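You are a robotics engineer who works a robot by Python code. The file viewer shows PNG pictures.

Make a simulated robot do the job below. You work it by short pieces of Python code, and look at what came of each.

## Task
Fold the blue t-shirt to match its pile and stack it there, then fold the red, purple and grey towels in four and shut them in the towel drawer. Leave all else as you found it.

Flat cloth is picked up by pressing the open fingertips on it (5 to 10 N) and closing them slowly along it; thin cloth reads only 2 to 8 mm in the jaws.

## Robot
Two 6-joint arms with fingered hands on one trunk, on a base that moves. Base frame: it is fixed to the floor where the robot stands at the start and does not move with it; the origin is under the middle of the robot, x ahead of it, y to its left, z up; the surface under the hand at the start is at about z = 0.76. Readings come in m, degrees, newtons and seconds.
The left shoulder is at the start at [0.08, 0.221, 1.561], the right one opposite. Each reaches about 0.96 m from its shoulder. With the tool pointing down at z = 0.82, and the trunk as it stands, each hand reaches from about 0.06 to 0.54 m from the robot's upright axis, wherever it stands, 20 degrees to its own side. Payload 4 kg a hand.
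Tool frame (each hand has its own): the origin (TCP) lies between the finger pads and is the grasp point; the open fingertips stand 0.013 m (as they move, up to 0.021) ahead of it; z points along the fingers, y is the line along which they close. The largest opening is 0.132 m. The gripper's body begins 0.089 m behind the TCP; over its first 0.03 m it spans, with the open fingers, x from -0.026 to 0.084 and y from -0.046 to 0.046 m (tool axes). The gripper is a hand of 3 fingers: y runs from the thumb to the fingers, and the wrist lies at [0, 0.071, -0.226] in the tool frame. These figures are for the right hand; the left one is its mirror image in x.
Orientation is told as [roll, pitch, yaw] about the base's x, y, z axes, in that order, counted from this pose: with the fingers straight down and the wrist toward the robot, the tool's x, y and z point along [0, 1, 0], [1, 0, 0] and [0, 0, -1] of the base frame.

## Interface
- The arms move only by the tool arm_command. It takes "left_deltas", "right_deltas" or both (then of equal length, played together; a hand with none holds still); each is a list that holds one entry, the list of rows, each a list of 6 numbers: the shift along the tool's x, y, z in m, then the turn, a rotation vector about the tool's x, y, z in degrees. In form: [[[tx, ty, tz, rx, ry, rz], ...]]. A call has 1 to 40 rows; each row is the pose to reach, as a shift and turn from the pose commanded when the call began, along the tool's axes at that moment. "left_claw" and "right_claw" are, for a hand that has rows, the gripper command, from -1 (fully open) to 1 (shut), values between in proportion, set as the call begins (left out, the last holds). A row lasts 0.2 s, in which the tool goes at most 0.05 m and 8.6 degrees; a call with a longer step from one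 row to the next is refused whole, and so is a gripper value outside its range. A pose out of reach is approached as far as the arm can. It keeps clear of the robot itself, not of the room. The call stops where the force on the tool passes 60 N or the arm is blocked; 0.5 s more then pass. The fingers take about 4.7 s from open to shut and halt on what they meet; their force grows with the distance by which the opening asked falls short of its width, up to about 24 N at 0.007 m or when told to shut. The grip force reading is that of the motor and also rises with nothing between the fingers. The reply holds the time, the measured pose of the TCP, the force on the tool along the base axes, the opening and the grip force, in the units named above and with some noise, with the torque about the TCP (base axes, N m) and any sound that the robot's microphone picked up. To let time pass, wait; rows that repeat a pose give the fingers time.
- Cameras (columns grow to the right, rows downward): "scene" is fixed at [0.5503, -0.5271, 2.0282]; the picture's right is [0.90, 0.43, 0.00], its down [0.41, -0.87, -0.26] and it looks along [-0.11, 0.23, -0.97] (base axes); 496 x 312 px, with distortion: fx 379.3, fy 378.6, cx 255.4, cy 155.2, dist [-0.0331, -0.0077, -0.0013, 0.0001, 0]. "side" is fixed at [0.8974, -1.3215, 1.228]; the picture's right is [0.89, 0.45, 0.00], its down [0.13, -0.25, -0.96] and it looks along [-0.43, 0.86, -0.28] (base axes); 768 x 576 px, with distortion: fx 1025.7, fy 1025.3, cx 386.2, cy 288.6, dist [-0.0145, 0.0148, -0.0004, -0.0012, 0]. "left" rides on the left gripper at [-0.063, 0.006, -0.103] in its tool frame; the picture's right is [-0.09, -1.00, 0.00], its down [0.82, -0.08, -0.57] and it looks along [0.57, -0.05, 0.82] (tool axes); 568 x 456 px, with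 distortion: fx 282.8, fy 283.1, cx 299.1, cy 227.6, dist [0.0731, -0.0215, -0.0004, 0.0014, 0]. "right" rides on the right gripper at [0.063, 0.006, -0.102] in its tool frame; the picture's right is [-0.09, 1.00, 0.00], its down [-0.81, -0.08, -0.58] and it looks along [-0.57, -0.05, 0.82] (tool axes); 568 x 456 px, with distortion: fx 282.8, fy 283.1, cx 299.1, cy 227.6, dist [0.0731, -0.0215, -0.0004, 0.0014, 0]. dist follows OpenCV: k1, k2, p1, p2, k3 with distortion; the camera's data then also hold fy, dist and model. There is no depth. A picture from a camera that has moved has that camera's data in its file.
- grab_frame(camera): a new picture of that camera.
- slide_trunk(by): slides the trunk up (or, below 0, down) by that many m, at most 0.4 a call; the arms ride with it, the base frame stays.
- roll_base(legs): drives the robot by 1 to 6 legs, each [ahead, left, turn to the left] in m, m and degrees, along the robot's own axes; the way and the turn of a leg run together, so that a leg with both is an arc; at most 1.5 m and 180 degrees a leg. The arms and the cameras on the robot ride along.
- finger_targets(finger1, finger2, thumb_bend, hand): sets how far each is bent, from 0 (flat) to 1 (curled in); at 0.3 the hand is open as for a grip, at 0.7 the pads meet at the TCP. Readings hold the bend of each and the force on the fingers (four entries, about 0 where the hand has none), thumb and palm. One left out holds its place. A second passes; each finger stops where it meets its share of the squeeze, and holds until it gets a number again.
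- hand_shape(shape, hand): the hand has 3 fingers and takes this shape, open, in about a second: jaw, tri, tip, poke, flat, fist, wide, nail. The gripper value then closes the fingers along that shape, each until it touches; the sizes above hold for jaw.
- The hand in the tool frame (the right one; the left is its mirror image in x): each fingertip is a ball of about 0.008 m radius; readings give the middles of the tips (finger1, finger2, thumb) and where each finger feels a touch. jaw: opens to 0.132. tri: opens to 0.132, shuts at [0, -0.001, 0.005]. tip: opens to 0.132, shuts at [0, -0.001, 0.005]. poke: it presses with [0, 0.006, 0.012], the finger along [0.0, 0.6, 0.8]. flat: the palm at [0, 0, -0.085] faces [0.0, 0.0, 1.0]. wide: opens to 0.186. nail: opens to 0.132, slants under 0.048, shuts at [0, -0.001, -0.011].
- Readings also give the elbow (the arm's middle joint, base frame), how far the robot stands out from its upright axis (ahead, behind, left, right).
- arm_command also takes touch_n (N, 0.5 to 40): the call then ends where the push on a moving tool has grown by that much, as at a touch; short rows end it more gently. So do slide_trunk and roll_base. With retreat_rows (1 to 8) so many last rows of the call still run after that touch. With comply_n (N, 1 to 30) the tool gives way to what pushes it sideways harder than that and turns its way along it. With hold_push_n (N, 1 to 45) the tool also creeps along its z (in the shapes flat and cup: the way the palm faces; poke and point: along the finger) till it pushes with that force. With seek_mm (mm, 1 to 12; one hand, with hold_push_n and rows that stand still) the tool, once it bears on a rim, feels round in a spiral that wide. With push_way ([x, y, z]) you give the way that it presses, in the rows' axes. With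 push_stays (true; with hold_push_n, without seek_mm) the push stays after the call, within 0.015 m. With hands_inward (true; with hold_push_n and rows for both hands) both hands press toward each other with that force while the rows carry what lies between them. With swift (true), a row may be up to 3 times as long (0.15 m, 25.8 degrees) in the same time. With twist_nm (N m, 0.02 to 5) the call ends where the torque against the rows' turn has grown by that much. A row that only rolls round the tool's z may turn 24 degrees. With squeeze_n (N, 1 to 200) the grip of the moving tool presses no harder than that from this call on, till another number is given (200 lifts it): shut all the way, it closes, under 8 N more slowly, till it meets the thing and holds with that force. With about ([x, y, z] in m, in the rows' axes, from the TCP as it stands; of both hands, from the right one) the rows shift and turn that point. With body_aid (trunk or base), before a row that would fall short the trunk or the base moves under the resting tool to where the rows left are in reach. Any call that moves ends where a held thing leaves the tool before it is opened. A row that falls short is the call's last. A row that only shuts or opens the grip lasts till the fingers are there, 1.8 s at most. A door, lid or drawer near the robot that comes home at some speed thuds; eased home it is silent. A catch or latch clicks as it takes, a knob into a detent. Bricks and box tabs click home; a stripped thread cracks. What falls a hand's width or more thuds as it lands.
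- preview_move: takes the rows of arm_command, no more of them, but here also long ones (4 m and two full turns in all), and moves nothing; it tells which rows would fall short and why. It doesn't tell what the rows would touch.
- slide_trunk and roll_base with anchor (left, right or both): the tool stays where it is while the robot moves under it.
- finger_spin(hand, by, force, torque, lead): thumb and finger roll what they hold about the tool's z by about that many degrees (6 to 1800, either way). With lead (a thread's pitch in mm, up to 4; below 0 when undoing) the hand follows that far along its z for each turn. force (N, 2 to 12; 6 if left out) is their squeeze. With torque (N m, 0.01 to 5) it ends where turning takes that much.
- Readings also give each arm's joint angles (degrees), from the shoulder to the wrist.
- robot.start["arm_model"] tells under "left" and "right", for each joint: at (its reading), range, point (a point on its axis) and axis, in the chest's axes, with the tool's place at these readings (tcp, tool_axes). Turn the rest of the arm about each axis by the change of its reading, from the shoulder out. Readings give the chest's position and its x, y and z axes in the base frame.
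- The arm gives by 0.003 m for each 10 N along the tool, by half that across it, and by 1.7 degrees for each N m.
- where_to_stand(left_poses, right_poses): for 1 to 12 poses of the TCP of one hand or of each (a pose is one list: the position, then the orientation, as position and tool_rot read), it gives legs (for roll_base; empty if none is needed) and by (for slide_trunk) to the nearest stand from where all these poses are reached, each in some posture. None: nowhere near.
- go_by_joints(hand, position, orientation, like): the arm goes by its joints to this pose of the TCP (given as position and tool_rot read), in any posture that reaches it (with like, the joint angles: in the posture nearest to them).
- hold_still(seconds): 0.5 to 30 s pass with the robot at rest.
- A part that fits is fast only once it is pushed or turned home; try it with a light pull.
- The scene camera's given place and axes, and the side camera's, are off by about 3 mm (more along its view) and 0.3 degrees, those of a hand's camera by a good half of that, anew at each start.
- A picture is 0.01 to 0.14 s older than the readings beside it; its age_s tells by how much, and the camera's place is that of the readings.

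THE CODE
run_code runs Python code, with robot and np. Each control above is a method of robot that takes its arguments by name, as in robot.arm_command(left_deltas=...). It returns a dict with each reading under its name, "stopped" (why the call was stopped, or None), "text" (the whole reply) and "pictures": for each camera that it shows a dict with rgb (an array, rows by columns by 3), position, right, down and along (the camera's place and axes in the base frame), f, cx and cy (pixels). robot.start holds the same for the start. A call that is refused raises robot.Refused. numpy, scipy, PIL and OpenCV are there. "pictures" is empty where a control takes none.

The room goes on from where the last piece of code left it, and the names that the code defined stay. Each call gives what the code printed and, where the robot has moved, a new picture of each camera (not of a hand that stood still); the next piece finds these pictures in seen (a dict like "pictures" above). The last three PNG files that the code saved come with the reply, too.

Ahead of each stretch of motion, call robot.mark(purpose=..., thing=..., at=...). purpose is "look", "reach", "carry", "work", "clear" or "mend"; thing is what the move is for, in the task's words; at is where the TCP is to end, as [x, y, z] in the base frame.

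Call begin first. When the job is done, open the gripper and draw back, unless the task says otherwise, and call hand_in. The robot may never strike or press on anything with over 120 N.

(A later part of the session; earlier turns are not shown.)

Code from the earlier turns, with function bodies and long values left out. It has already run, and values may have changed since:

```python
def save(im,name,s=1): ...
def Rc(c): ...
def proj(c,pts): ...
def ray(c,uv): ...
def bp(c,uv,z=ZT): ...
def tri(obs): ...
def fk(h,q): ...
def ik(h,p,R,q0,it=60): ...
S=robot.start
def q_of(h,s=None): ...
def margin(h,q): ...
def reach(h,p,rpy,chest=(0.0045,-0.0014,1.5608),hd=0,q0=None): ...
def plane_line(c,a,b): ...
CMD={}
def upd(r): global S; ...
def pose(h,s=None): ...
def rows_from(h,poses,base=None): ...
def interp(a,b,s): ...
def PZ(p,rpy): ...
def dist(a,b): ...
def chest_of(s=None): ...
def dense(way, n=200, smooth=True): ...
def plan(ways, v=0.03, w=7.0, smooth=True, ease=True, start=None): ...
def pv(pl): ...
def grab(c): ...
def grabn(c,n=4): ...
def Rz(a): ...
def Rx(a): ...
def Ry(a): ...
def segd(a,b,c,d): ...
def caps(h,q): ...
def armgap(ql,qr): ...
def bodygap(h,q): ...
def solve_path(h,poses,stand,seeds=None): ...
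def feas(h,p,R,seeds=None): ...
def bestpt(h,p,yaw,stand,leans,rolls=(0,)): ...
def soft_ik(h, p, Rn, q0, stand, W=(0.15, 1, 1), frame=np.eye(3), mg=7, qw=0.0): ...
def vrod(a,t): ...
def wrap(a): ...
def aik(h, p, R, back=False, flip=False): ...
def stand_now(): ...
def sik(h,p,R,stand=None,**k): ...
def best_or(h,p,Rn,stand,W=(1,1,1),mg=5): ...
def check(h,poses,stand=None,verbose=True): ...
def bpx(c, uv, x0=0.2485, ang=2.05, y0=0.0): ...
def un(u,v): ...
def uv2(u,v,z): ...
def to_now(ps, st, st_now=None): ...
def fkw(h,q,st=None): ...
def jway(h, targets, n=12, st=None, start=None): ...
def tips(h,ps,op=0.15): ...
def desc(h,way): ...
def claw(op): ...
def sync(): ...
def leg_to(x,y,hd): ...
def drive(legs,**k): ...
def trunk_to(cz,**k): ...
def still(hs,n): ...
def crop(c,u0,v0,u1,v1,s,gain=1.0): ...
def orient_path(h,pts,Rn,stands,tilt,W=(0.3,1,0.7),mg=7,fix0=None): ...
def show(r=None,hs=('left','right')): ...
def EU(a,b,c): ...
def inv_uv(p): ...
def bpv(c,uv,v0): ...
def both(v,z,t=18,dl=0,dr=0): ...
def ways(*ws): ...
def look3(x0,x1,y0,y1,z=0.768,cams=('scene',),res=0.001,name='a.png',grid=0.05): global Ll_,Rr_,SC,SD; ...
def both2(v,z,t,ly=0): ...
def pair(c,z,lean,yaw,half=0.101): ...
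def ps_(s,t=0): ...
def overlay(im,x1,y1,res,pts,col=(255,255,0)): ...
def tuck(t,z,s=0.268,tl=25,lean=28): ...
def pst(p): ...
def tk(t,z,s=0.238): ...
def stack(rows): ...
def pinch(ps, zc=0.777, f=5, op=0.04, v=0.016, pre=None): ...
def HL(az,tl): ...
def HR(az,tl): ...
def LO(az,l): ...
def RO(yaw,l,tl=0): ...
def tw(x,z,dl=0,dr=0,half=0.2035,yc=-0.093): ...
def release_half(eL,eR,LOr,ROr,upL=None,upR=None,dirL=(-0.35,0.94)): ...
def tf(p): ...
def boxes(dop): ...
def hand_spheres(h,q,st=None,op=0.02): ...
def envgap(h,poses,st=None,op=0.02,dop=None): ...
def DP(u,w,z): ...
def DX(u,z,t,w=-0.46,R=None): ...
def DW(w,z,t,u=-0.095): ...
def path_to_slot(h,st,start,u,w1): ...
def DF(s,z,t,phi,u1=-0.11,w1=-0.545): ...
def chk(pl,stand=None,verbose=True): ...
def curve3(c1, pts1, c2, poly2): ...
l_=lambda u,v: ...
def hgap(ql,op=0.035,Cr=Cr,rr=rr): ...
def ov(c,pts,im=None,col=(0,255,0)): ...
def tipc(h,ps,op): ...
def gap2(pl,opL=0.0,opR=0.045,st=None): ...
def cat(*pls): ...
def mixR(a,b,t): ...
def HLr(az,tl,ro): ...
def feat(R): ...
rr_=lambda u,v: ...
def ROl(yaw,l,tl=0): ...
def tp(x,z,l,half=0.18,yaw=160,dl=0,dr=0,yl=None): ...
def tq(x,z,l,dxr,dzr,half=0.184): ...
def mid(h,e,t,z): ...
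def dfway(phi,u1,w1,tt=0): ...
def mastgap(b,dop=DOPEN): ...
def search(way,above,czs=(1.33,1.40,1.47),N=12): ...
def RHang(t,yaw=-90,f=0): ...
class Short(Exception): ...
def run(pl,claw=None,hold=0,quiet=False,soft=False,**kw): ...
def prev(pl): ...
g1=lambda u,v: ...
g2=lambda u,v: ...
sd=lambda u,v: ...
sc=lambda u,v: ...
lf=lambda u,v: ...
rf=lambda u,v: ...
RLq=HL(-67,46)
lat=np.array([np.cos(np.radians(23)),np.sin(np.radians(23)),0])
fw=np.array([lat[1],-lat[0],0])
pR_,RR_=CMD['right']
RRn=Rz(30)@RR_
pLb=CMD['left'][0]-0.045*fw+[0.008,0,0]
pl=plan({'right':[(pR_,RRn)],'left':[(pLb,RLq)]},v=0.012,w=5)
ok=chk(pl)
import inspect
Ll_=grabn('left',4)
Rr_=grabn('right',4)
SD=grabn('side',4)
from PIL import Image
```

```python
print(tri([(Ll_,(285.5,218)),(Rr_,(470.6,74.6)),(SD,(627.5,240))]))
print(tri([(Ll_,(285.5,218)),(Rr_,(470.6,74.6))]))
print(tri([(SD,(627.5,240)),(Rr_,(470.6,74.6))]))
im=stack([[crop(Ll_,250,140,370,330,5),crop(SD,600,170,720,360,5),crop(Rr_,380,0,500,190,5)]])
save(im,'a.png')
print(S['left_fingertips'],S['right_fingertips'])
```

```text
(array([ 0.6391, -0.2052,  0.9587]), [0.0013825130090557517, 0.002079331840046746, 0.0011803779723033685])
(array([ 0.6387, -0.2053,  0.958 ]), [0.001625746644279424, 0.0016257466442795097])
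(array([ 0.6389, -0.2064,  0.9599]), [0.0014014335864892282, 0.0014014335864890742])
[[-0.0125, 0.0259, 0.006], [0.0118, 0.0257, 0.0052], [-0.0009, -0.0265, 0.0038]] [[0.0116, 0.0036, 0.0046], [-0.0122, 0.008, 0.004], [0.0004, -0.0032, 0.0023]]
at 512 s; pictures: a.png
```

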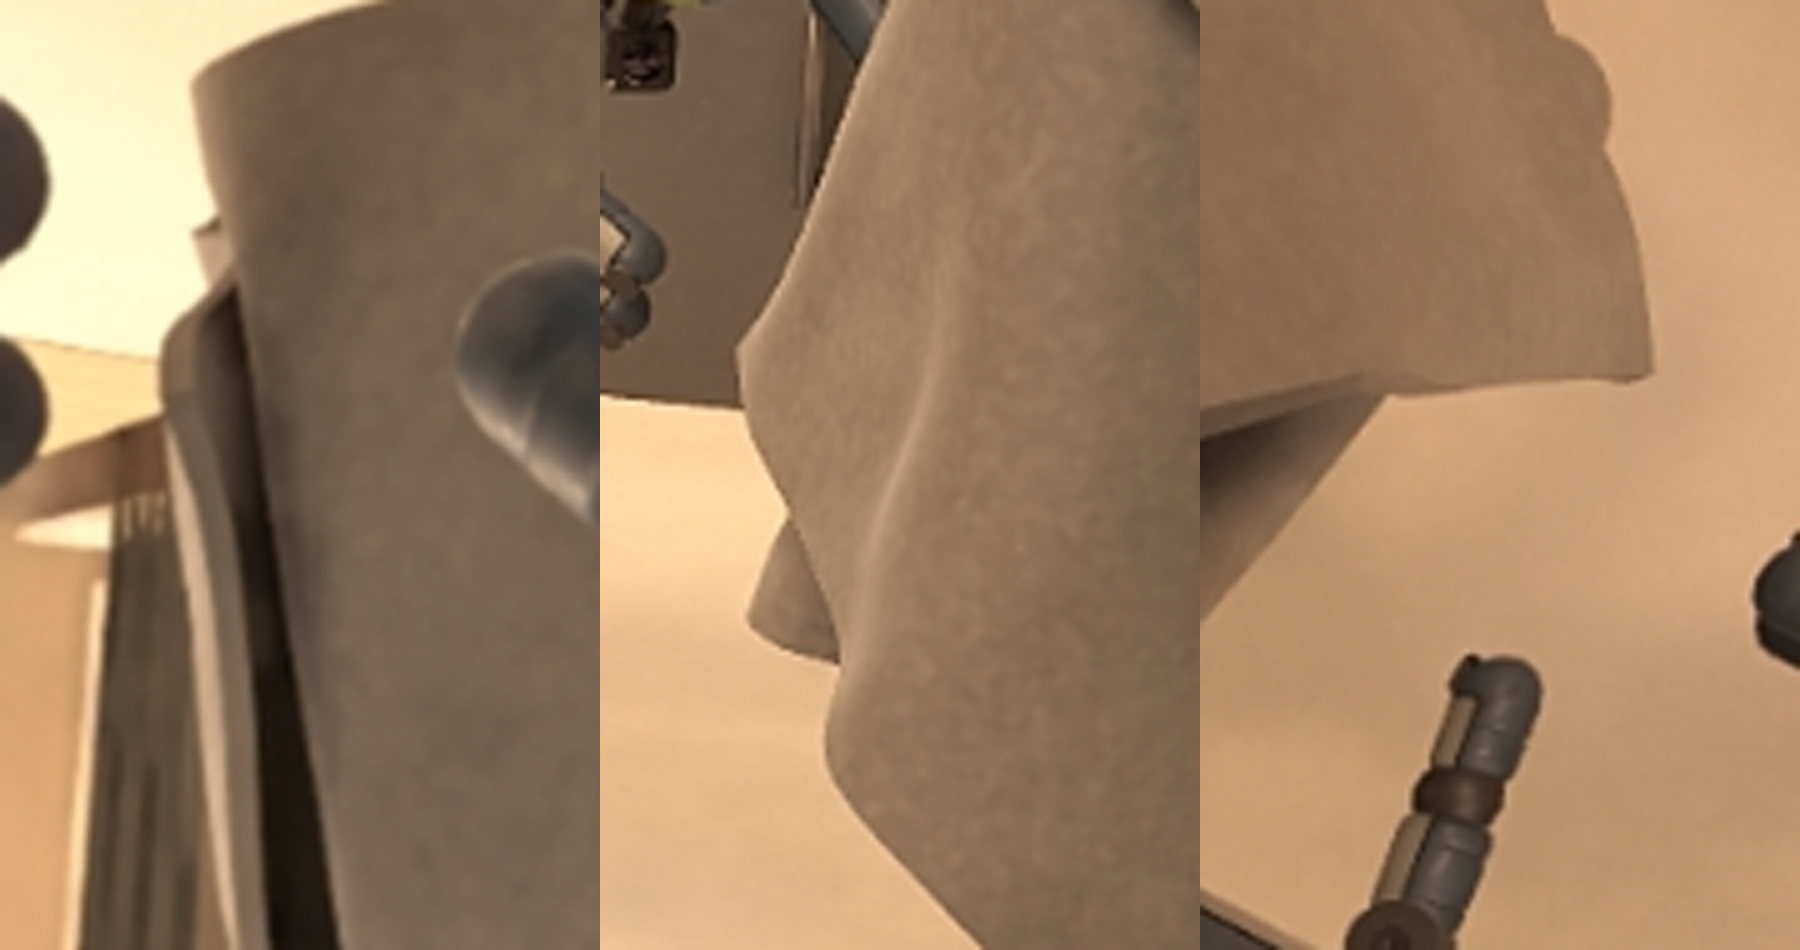

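```python
D1=np.array([0.639,-0.2055,0.9587])
print(tri([(Ll_,(289,157)),(SD,(630,294))]))
# fold's silhouette in left cam
fold=[(288.6,157),(293,178),(298,200),(302,225),(306,250),(310,280),(318,330),(326,390),(335,450)]
for uv in fold:
    # intersect with plane containing side cam silhouette line (630,294)-(638,272)-(700,90)
    o,d=Ll_['position'],ray(Ll_,*uv) if False else None
    break
print(curve3(Ll_,fold,SD,[(629.7,294),(637.5,273),(650,238),(670,185),(700,105)]))
edge=[(283,218),(287,240),(293,280),(298,330),(301,380)]
print(curve3(Ll_,edge,SD,[(627.5,240),(637,224),(655,178),(680,110),(705,65),(722,35)]))
pl_,Rl_=pose('left'); print(pl_,fw,lat, Rl_.T@(D1-pl_))
```

```text
(array([ 0.6524, -0.2329,  0.9055]), [0.0008437270895834403, 0.0008437270895833189])
(288.6, 157) [ 0.6521 -0.233   0.9055] [0.0008 0.0008]
(293, 178) [ 0.6572 -0.2353  0.92  ] [0. 0.]
(298, 200) [ 0.6614 -0.2324  0.9372] [0.0001 0.0001]
(302, 225) [ 0.6665 -0.2334  0.9555] [0.0001 0.0001]
(306, 250) [ 0.6714 -0.2333  0.9741] [0.0001 0.0001]
(310, 280) [ 0.6781 -0.2364  0.9963] [0.0002 0.0002]
(318, 330) [ 0.6889 -0.239   1.0329] [0.0001 0.0001]
(326, 390) [ 0.7028 -0.2459  1.0783] [0.0001 0.0001]
(335, 450) [ 0.712  -0.243   1.1171] [0.0014 0.0014]
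[[ 0.6521 -0.233   0.9055]
 [ 0.6572 -0.2353  0.92  ]
 [ 0.6614 -0.2324  0.9372]
 [ 0.6665 -0.2334  0.9555]
 [ 0.6714 -0.2333  0.9741]
 [ 0.6781 -0.2364  0.9963]
 [ 0.6889 -0.239   1.0329]
 [ 0.7028 -0.2459  1.0783]
 [ 0.712  -0.243   1.1171]]
(283, 218) [ 0.6388 -0.2034  0.9588] [0.0008 0.0008]
(287, 240) [ 0.6463 -0.2134  0.9706] [0.0001 0.0001]
(293, 280) [ 0.6576 -0.2238  0.9964] [0. 0.]
(298, 330) [ 0.6705 -0.2367  1.0323] [0.0002 0.0002]
(301, 380) [ 0.684  -0.2523  1.0716] [0.0001 0.0001]
[[ 0.6388 -0.2034  0.9588]
 [ 0.6463 -0.2134  0.9706]
 [ 0.6576 -0.2238  0.9964]
 [ 0.6705 -0.2367  1.0323]
 [ 0.684  -0.2523  1.0716]]
[ 0.6224 -0.1508  0.9652] [ 0.3907 -0.9205  0.    ] [0.9205 0.3907 0.    ] [0.0347 0.0062 0.0455]
at 512 s; pictures: none, as the robot has not moved
```

```python
gL=D1+fw*0.015-lat*0.002+np.array([0,0,0.001])
pl=plan({'left':[(D1-fw*0.02-lat*0.002+[0,0,0.003],RLq),(gL,RLq)]},v=0.014)
print(chk(pl))
robot.mark(purpose='reach',thing='grey towel corner',at=[float(v) for v in gL])
r=run(pl,claw={'left':claw(0.026)},quiet=True); show(r)
Ll_=grabn('left',3); Rr_=grabn('right',3); SD=grabn('side',3)
im=stack([[crop(Ll_,230,130,390,320,5),crop(SD,590,170,700,360,5),crop(Rr_,380,0,520,190,5)]])
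save(im,'a.png')
```

```text
left margin 42.4 (row 0/7) jump 5.8 body 0.12 worst q [-27. -24. 102. -20. -23. -99.] end [-37. -16.  96. -35. -28. -80.]
  arm gap 0.130 body 0.118 first step 3
True
t 514.3 stopped  base [0.2237, -0.1641, 0.9] cz 1.5826
  left [0.6428, -0.2186, 0.9603] [46.0, -0.1, -156.9] F [1.0, 0.4, 0.7] T [-0.01, 0.15, -0.14] open 0.0261 gf 0.1 q [-38, -17, 97, -36, -28, -79]
  right [0.7216, -0.2394, 1.1909] [-11.5, 19.0, 177.9] F [0.2, 0.1, -0.5] T [0.01, 0.06, -0.05] open 0.0 gf 24.1 q [-21, -7, 134, -13, -67, -156]
at 514 s; pictures: scene, left, side
```

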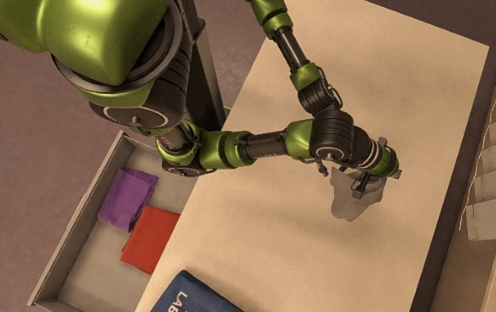

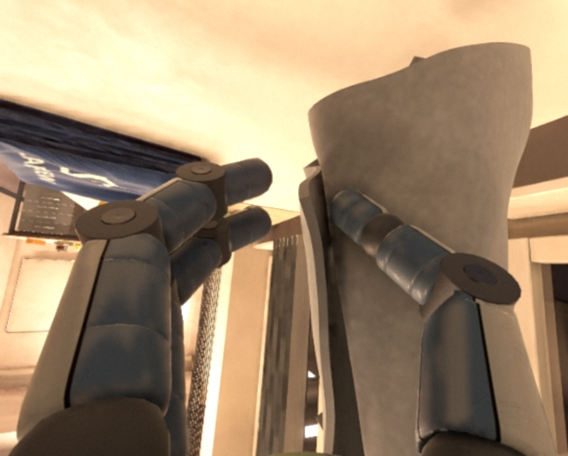

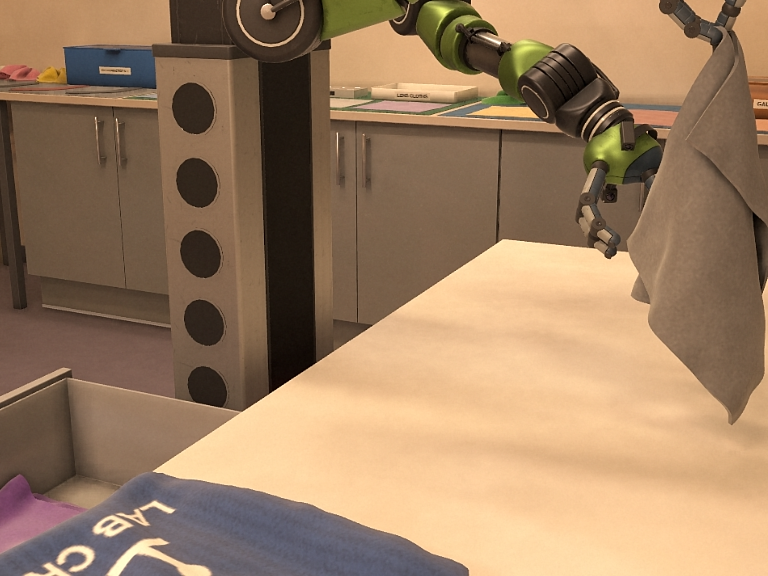

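View a.png

```text
The path a.png is not an absolute path, it should start with `/`. Maybe you meant /a.png?
```

```python
im=stack([[crop(Ll_,230,130,390,320,4),crop(SD,590,170,700,360,4),crop(Rr_,380,0,540,190,4)]])
save(im,'b.png')
p,R=pose('left'); T=np.array([p+R@np.array(v) for v in S['left_fingertips']]); print(T.round(4))
print(proj(Rr_,T).round(1),proj(Ll_,T).round(1),proj(SD,T).round(1))
```

```text
[[ 0.6212 -0.2224  0.9486]
 [ 0.6292 -0.2371  0.9652]
 [ 0.6647 -0.2126  0.9576]]
[[497.9  48.7]
 [495.7  35. ]
 [438.5  68. ]] [[248.4 175.9]
 [252.7 223.1]
 [348.8 210.1]] [[606.2 251.1]
 [610.8 240.1]
 [648.  245.6]]
at 514 s; pictures: b.png
```

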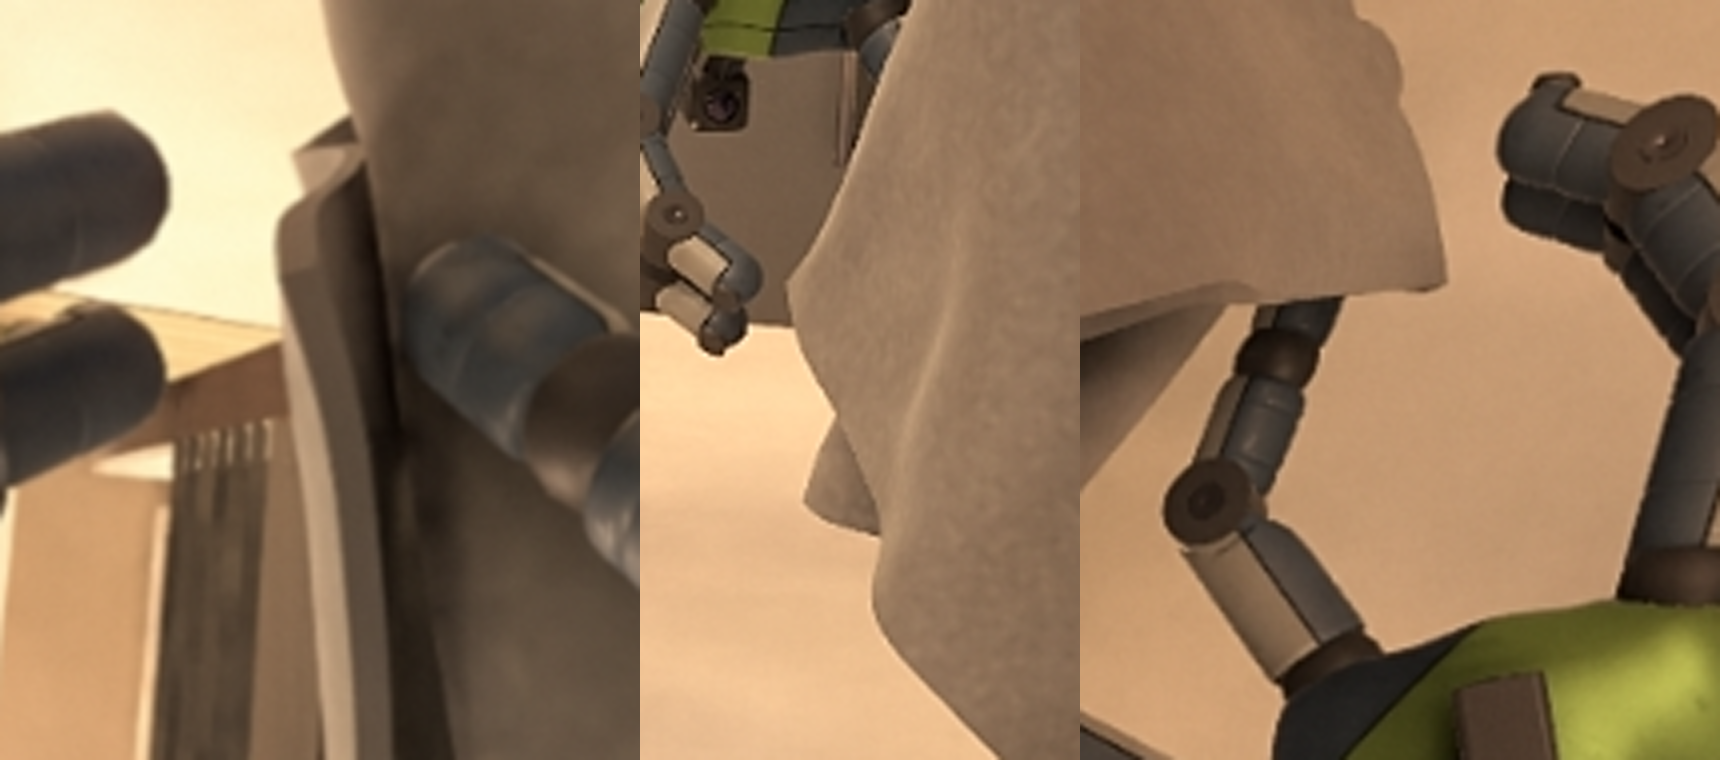

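```python
r=run(still(['left'],6),claw={'left':1},quiet=True); show(r); print(S['left_fingertips'])
Ll_=grabn('left',3); Rr_=grabn('right',3); SD=grabn('side',3)
im=stack([[crop(Ll_,230,130,390,320,4),crop(SD,590,170,700,360,4),crop(Rr_,380,0,540,190,4)]])
save(im,'b.png')
```

```text
t 517.6 stopped  base [0.2237, -0.1641, 0.9] cz 1.5826
  left [0.6428, -0.2188, 0.9602] [46.1, -0.1, -156.9] F [1.1, 0.0, 0.7] T [0.04, 0.16, -0.13] open 0.0 gf 23.7 q [-38, -17, 97, -36, -28, -79]
  right [0.7215, -0.2394, 1.1909] [-11.5, 19.0, 177.9] F [0.3, 0.1, -0.6] T [0.01, 0.06, -0.05] open 0.0 gf 24.3 q [-21, -7, 134, -13, -67, -156]
[[-0.0121, 0.0079, 0.0051], [0.011, 0.0061, 0.006], [0.0, -0.0088, 0.0048]]
at 518 s; pictures: scene, left, side, b.png
```

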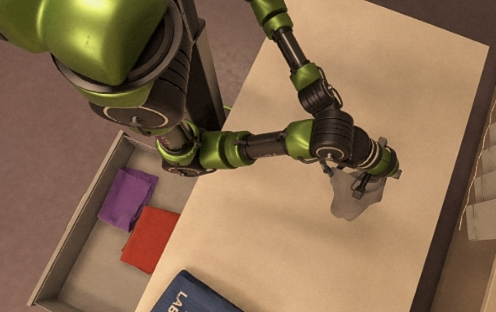

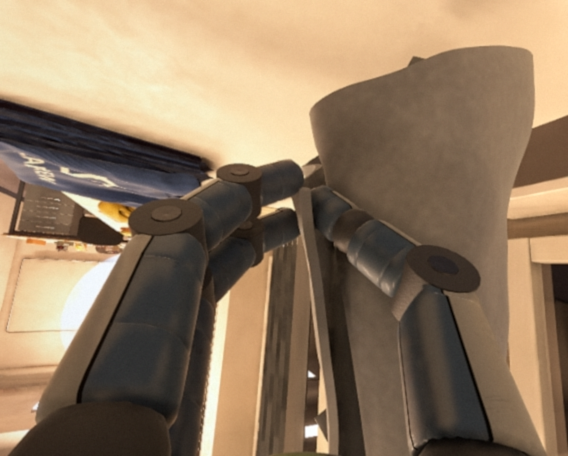

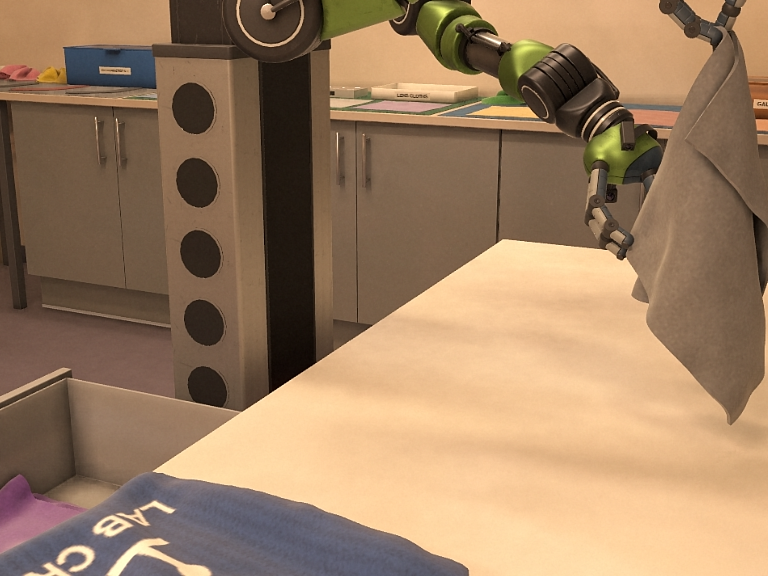

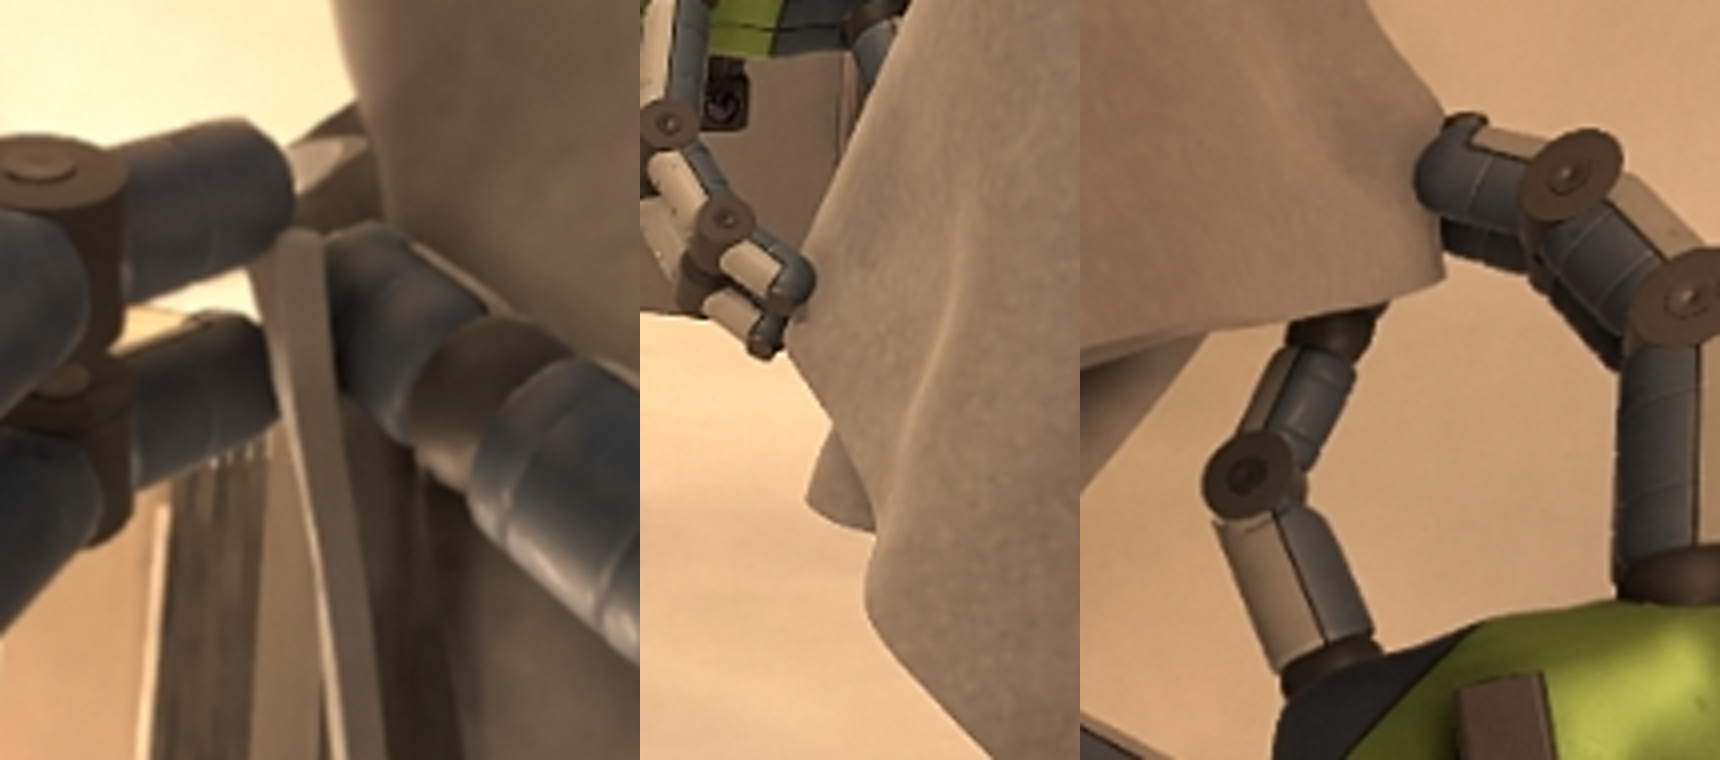

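```python
SC=grabn('scene',3)
print(bp(SC,[(489,46),(415,311)],0.76) if True else '')
pR,RR=CMD['right']; pL,RL=CMD['left']
print(np.linalg.norm(pR-pL))
pR1=np.array([0.765,-0.295,1.135]); RR1=RO(168,18); RL1=ROl(165,18)
d0=(pL-pR); L0=np.linalg.norm(d0); d0/=L0; d1=np.array([0,1.,0])
wl=[];wr=[]
for f in (0.25,0.5,0.75,1):
    om=np.arccos(d0@d1); d=(np.sin((1-f)*om)*d0+np.sin(f*om)*d1)/np.sin(om)
    pr=pR+(pR1-pR)*f+np.array([0,0,0.012*np.sin(np.pi*f)])
    wr.append((pr,mixR(RR,RR1,f))); wl.append((pr+d*(L0+(0.24-L0)*min(1,2*f)),mixR(RL,RL1,f)))
    print(wl[-1][0].round(3),wr[-1][0].round(3))
plS=plan({'left':wl,'right':wr},v=0.025,w=6)
print(chk(plS))
print([round(float(np.linalg.norm(a[0]-b[0])),3) for a,b in zip(plS['left'],plS['right'])])
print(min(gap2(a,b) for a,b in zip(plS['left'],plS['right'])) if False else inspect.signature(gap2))
```

```text
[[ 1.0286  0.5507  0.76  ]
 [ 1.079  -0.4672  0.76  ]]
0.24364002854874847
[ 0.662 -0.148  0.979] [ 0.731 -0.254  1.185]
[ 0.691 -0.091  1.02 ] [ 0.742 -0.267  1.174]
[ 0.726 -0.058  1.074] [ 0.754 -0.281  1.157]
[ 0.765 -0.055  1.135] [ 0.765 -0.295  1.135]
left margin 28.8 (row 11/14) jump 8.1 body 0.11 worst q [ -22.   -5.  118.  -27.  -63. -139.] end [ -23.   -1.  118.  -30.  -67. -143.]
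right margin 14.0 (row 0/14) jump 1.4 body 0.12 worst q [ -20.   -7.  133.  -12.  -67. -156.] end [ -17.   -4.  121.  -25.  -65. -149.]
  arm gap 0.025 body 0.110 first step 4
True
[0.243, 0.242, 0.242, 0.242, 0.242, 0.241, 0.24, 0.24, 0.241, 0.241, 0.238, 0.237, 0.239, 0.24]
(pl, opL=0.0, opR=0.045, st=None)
at 518 s; pictures: none, as the robot has not moved
```

```python
prev(plS)
robot.mark(purpose='work',thing='grey towel',at=[0.765,-0.055,1.135])
r=run(plS,quiet=True); show(r); print(S['left_fingertips'],S['right_fingertips'])
```

```text
preview: every row is in reach
left fingertips at the last pose, as now bent (base frame): [[0.756, -0.044, 1.127], [0.764, -0.067, 1.129], [0.774, -0.052, 1.134]]
right fingertips at the last pose, as now bent (base frame): [[0.761, -0.305, 1.129], [0.762, -0.281, 1.13], [0.769, -0.295, 1.134]]
t 521.3 stopped  base [0.2237, -0.1641, 0.9] cz 1.5826
  left [0.7655, -0.0548, 1.1357] [4.6, 17.2, -164.3] F [0.4, -5.2, -0.7] T [0.06, 0.09, -0.02] open 0.0 gf 24.0 q [-23, -2, 119, -30, -68, -143]
  right [0.7662, -0.2936, 1.1362] [-4.1, 17.5, 167.4] F [-0.2, 4.3, 0.9] T [0.16, 0.0, 0.04] open 0.0 gf 23.4 q [-18, -4, 121, -25, -65, -149]
[[-0.0121, 0.0079, 0.0051], [0.012, 0.0048, 0.0045], [0.0, -0.0088, 0.0048]] [[0.0116, 0.0036, 0.0046], [-0.0122, 0.008, 0.004], [0.0004, -0.0032, 0.0023]]
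at 521 s; pictures: scene, right, left, side
```

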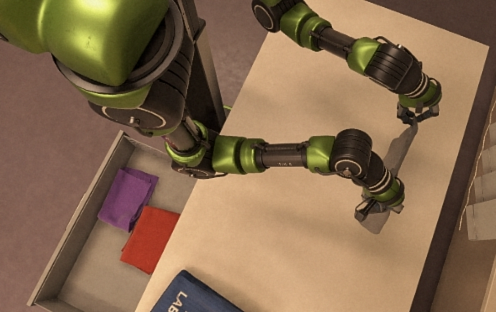

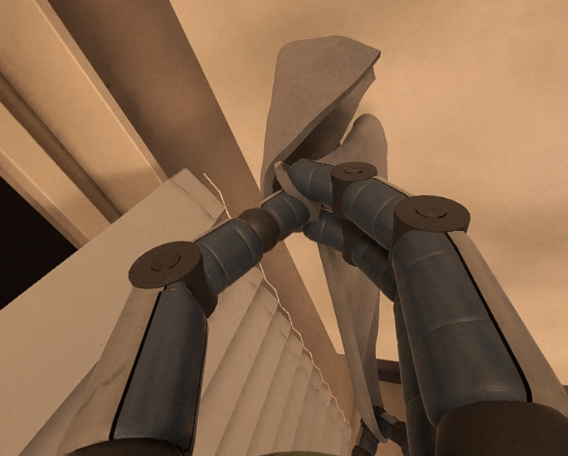

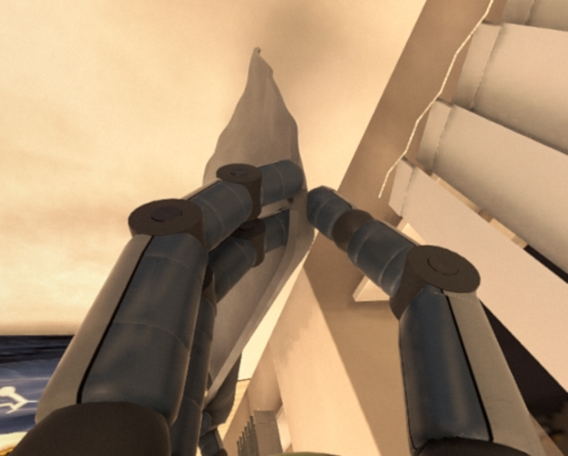

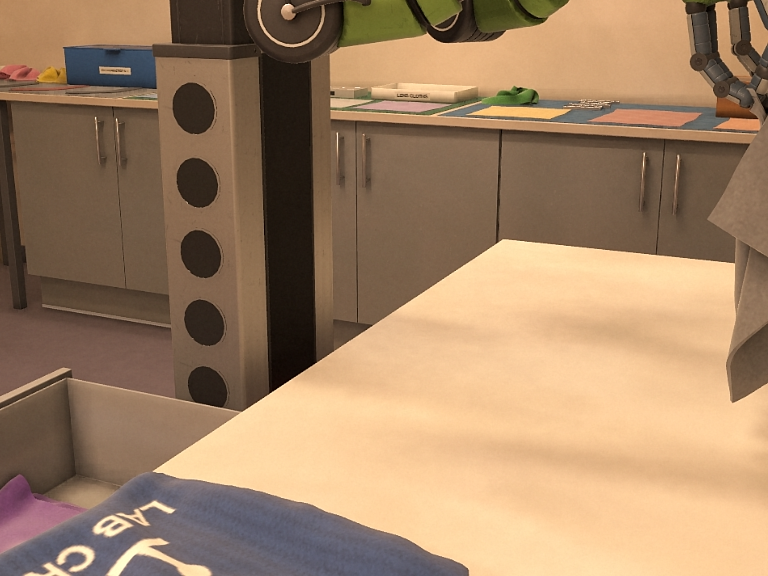

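```python
Ll_=grabn('left',3); Rr_=grabn('right',3); SD=grabn('side',3); SC=grabn('scene',4)
im=stack([[crop(Rr_,240,20,410,270,3.6),crop(SD,668,90,768,420,2.73),crop(SC,335,100,445,250,6)]])
save(im,'a.png')
print('A1',tri([(Rr_,(381,52)),(SD,(708,219))]))
print('B1?',tri([(Rr_,(375,80)),(SD,(733,402))]))
print('low L',tri([(Ll_,(257,48)),(SD,(733,402))]))
```

```text
A1 (array([ 0.7413, -0.3235,  1.0166]), [0.001872193635725163, 0.0018721936357250757])
B1? (array([ 0.7745, -0.2667,  0.8124]), [0.002007774906511022, 0.002007774906511004])
low L (array([ 0.7861, -0.0489,  0.7365]), [0.035126978842902334, 0.035126978842902695])
at 525 s; pictures: a.png
```

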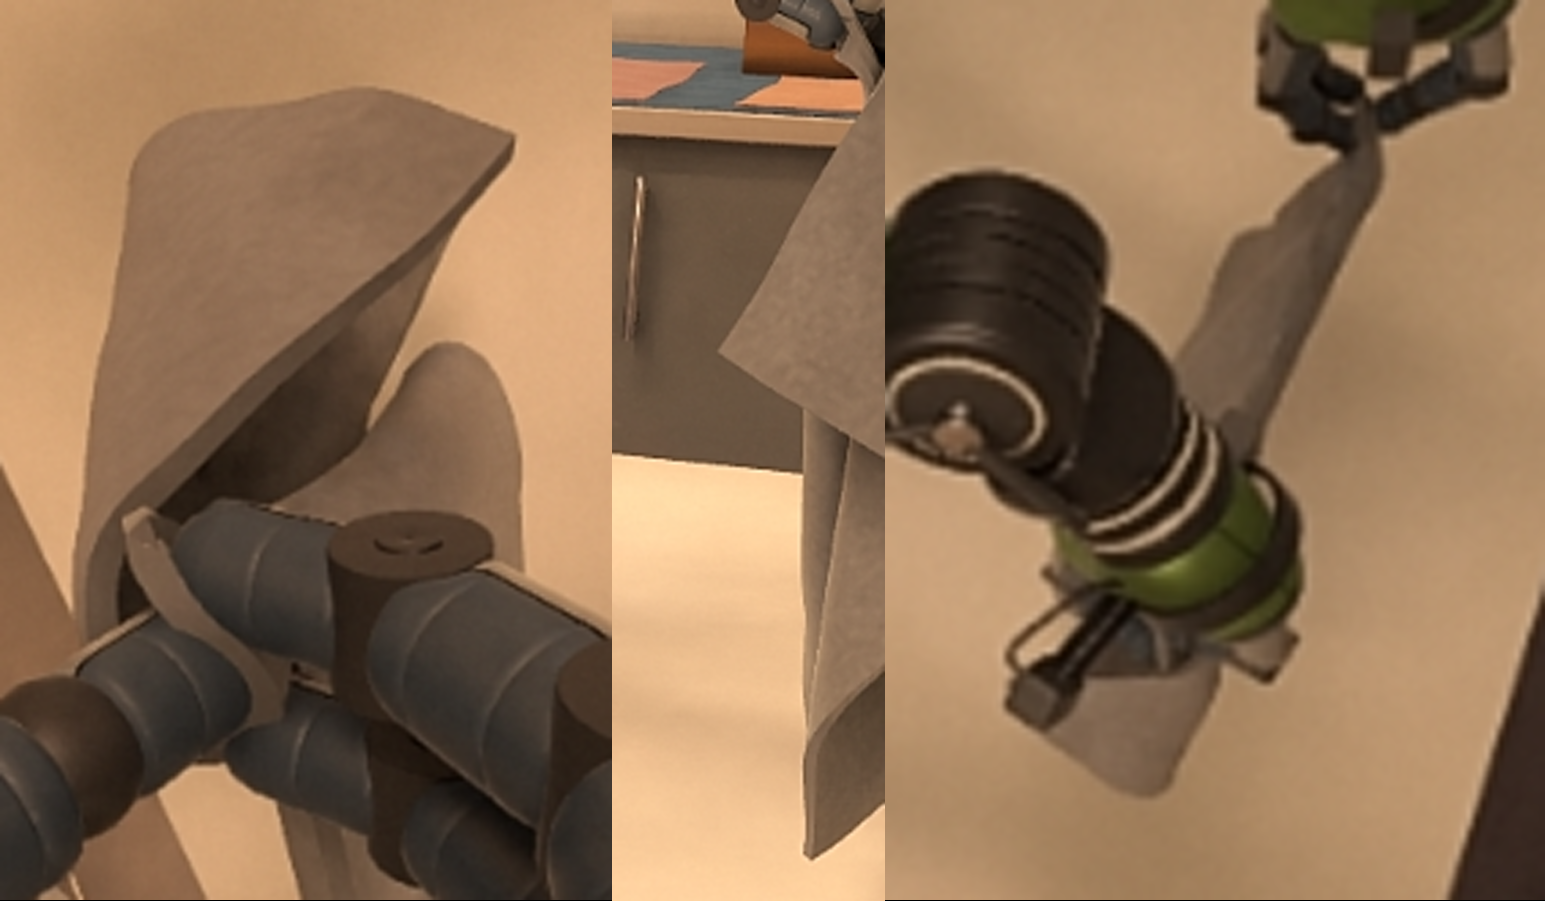

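```python
def tw(x,yr,z,l,d=0.234,dxl=0,dzl=0,yw=165):
    return {'left':(np.array([x+dxl,yr+d,z+dzl]),ROl(yw,l)),'right':(np.array([x,yr,z]),RO(yw,l))}
W1=[tw(0.785,-0.345,1.105,18),tw(0.785,-0.365,1.075,18),tw(0.765,-0.335,1.04,16),tw(0.715,-0.30,0.985,13),tw(0.645,-0.275,0.915,9)]
W2=[tw(0.605,-0.255,0.87,7),tw(0.57,-0.205,0.825,6),tw(0.55,-0.155,0.79,5)]
pl1=plan(ways(*W1),v=0.022,w=5)
print(chk(pl1))
st={h:pl1[h][-1] for h in pl1}
pl2=plan(ways(*W2),v=0.02,w=5,start=st)
print(chk(cat(pl1,pl2)))
```

```text
left margin 30.4 (row 0/17) jump 3.6 body 0.12 worst q [ -24.   -1.  117.  -31.  -67. -141.] end [ -27.  -16.   98.  -40.  -48. -120.]
right margin 18.7 (row 4/17) jump 3.5 body 0.11 worst q [  -5.   -5.  113.  -19.  -53. -153.] end [ -28.  -17.   98.  -41.  -49. -117.]
  arm gap 0.019 body 0.111 first step 2
True
left margin 30.4 (row 0/29) jump 6.9 body 0.07 worst q [ -24.   -1.  117.  -31.  -67. -141.] end [  -0.  -23.   81.  -34.  -16. -136.]
right margin 18.7 (row 4/29) jump 4.3 body 0.11 worst q [  -5.   -5.  113.  -19.  -53. -153.] end [-58.  -5.  66. -52. -58. -78.]
  arm gap 0.019 body 0.069 first step 2
True
at 525 s; pictures: none, as the robot has not moved
```

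```python
prev(pl1)
robot.mark(purpose='work',thing='grey towel',at=[0.645,-0.275,0.915])
r=run(pl1,quiet=True); show(r); print(S['left_fingertips'],S['right_fingertips'])
```

```text
preview: every row is in reach
left fingertips at the last pose, as now bent (base frame): [[0.635, -0.031, 0.908], [0.644, -0.053, 0.91], [0.654, -0.038, 0.912]]
right fingertips at the last pose, as now bent (base frame): [[0.64, -0.285, 0.909], [0.642, -0.261, 0.911], [0.649, -0.275, 0.914]]
t 528.7 stopped  base [0.2237, -0.1641, 0.9] cz 1.5826
  left [0.6445, -0.0403, 0.9154] [2.4, 8.7, -165.0] F [1.2, -1.8, 0.2] T [-0.02, 0.2, -0.03] open 0.0 gf 24.7 q [-27, -17, 99, -40, -48, -120]
  right [0.6459, -0.2743, 0.916] [-2.2, 8.8, 164.7] F [0.4, 1.0, 0.7] T [0.21, 0.05, 0.06] open 0.0 gf 24.2 q [-29, -16, 99, -42, -50, -116]
[[-0.0121, 0.0079, 0.0051], [0.012, 0.0048, 0.0045], [0.0, -0.0088, 0.0048]] [[0.0116, 0.0036, 0.0046], [-0.0122, 0.008, 0.004], [0.0004, -0.0032, 0.0023]]
at 529 s; pictures: scene, right, left, side
```

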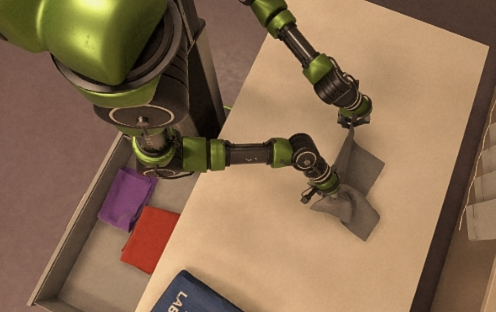

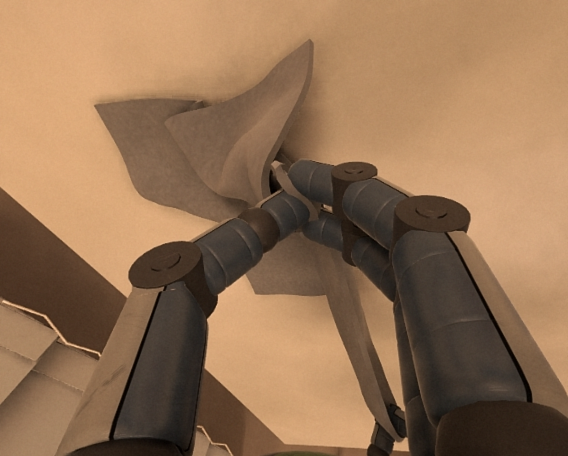

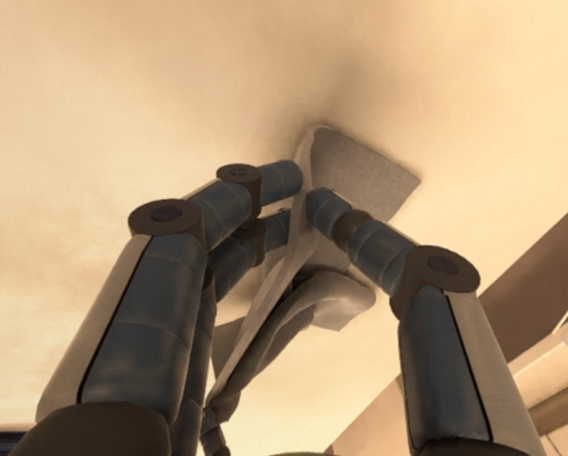

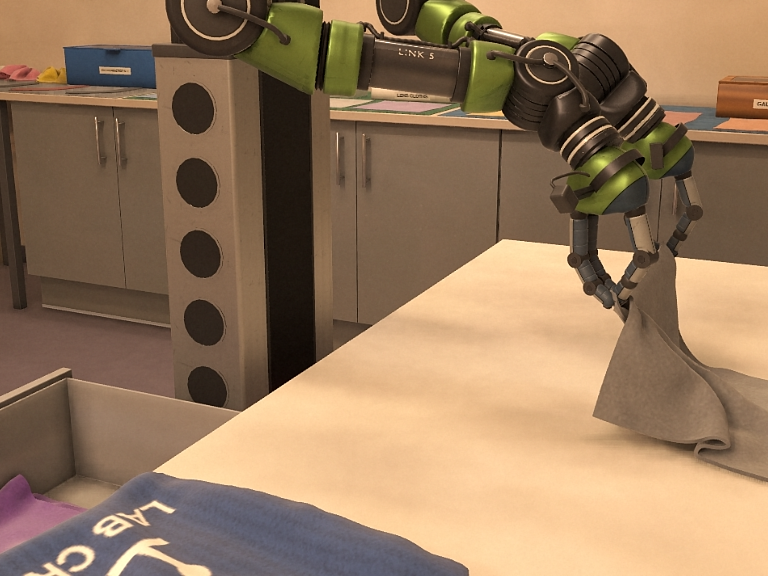

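```python
Ll_=grabn('left',3); Rr_=grabn('right',3); SD=grabn('side',3); SC=grabn('scene',4)
print('A1',tri([(Rr_,(311,40)),(SD,(594,415))]))
print('B1',bp(Rr_,[(95,105)],0.765),bp(SC,[(366,240)],0.765))
print('C1',bp(Ll_,[(421,180)],0.765),bp(SC,[(384,163)],0.765))
print('pleat',tri([(Rr_,(166,121)),(SD,(729,445))]))
im=stack([[crop(Rr_,80,20,340,300,3),crop(SD,570,240,768,500,3.23),crop(SC,295,110,395,250,6)]])
save(im,'a.png')
```

```text
A1 (array([ 0.6412, -0.3214,  0.793 ]), [0.00267410433486143, 0.002674104334861453])
B1 [ 0.8458 -0.3396  0.765 ] [ 0.8558 -0.3274  0.765 ]
C1 [ 0.8158 -0.0615  0.765 ] [ 0.8185 -0.0579  0.765 ]
pleat (array([ 0.7801, -0.3085,  0.7805]), [0.0021118820341731394, 0.0021118820341730305])
at 529 s; pictures: none, as the robot has not moved
```

```python
W2=[tw(0.62,-0.262,0.878,7),tw(0.59,-0.215,0.83,6),tw(0.57,-0.165,0.792,5)]
pl2=plan(ways(*W2),v=0.02,w=5)
print(chk(pl2)); prev(pl2)
robot.mark(purpose='work',thing='grey towel',at=[0.57,-0.165,0.792])
r=run(pl2,quiet=True); show(r); print(S['left_fingertips'],S['right_fingertips'])
```

```text
left margin 40.5 (row 10/11) jump 4.6 body 0.08 worst q [  -3.  -21.   80.  -37.  -19. -131.] end [  -3.  -21.   80.  -37.  -19. -131.]
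right margin 43.9 (row 10/11) jump 4.3 body 0.12 worst q [-53.  -4.  66. -53. -55. -81.] end [-53.  -4.  66. -53. -55. -81.]
  arm gap 0.039 body 0.080 first step 2
True
preview: every row is in reach
left fingertips at the last pose, as now bent (base frame): [[0.559, 0.079, 0.786], [0.568, 0.057, 0.787], [0.578, 0.072, 0.788]]
right fingertips at the last pose, as now bent (base frame): [[0.564, -0.175, 0.787], [0.567, -0.151, 0.788], [0.574, -0.165, 0.79]]
t 531.8 stopped  base [0.2237, -0.1641, 0.9] cz 1.5826
  left [0.5695, 0.0698, 0.7924] [1.2, 4.9, -165.0] F [1.0, -2.3, 0.2] T [-0.01, 0.13, -0.02] open 0.0 gf 24.1 q [-3, -21, 80, -37, -19, -132]
  right [0.5708, -0.1638, 0.793] [-1.2, 5.2, 164.8] F [0.3, 0.4, 1.5] T [0.27, 0.02, 0.06] open 0.0 gf 24.3 q [-54, -4, 66, -53, -56, -81]
[[-0.0121, 0.0079, 0.0051], [0.012, 0.0048, 0.0045], [0.0, -0.0088, 0.0048]] [[0.0116, 0.0036, 0.0046], [-0.0122, 0.008, 0.004], [0.0004, -0.0032, 0.0023]]
at 532 s; pictures: scene, right, left, side
```

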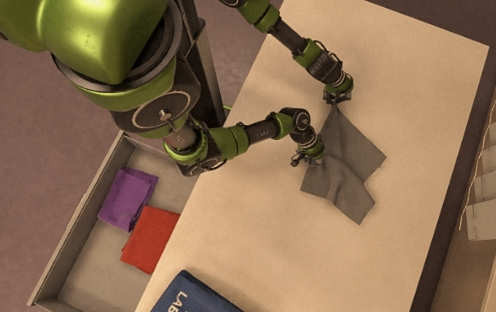

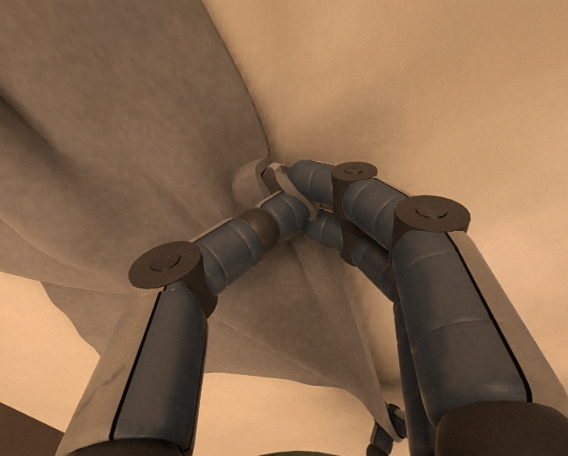

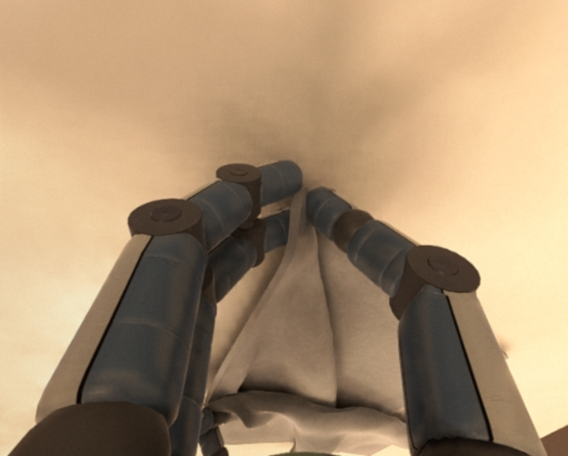

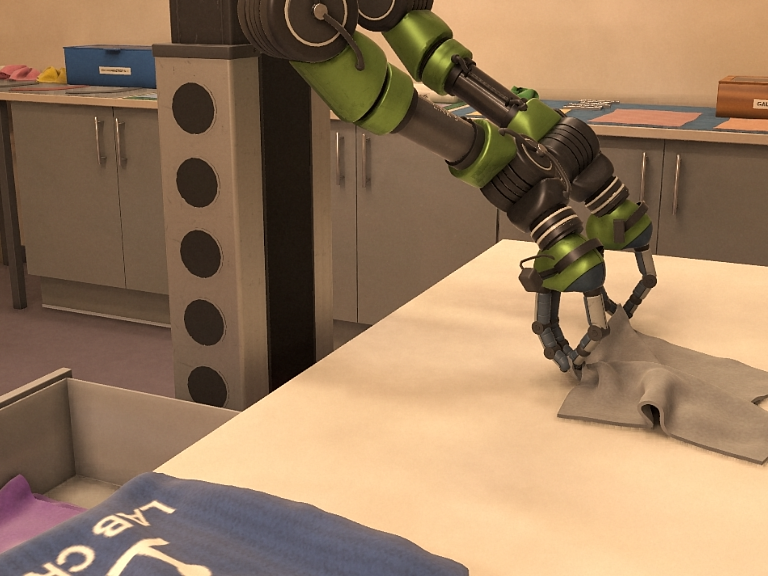

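```python
Ll_=grabn('left',3); Rr_=grabn('right',3); SD=grabn('side',4); SC=grabn('scene',6)
print('A1',tri([(SC,(300.5,190.3)),(SD,(557,416))]), bp(SD,[(557.5,415)],0.767), bp(SC,[(300.5,190.3)],0.767))
print('edge',bp(Rr_,[(203,0),(235,70),(262,125),(268,150)],0.767))
print('short edge',bp(SD,[(557.5,415),(600,420),(645,426),(700,443),(765,460)],0.767))
im=stack([[crop(SD,520,290,768,480,4.4),crop(SC,285,90,395,240,5.57)]])
save(im,'a.png')
look3(0.45,0.95,-0.42,0.15,z=0.767,cams=('scene',),res=0.0007,name='b.png')
```

```text
A1 (array([ 0.5921, -0.2682,  0.7623]), [0.004045105025741031, 0.004045105025741209]) [ 0.5913 -0.2781  0.767 ] [ 0.5957 -0.2678  0.767 ]
edge [[ 0.5805 -0.2395  0.767 ]
 [ 0.58   -0.2174  0.767 ]
 [ 0.5788 -0.1949  0.767 ]
 [ 0.5809 -0.1838  0.767 ]]
short edge [[ 0.5913 -0.2781  0.767 ]
 [ 0.6381 -0.2705  0.767 ]
 [ 0.6869 -0.2645  0.767 ]
 [ 0.7494 -0.2827  0.767 ]
 [ 0.8167 -0.2951  0.767 ]]
at 532 s; pictures: a.png, b.png
```

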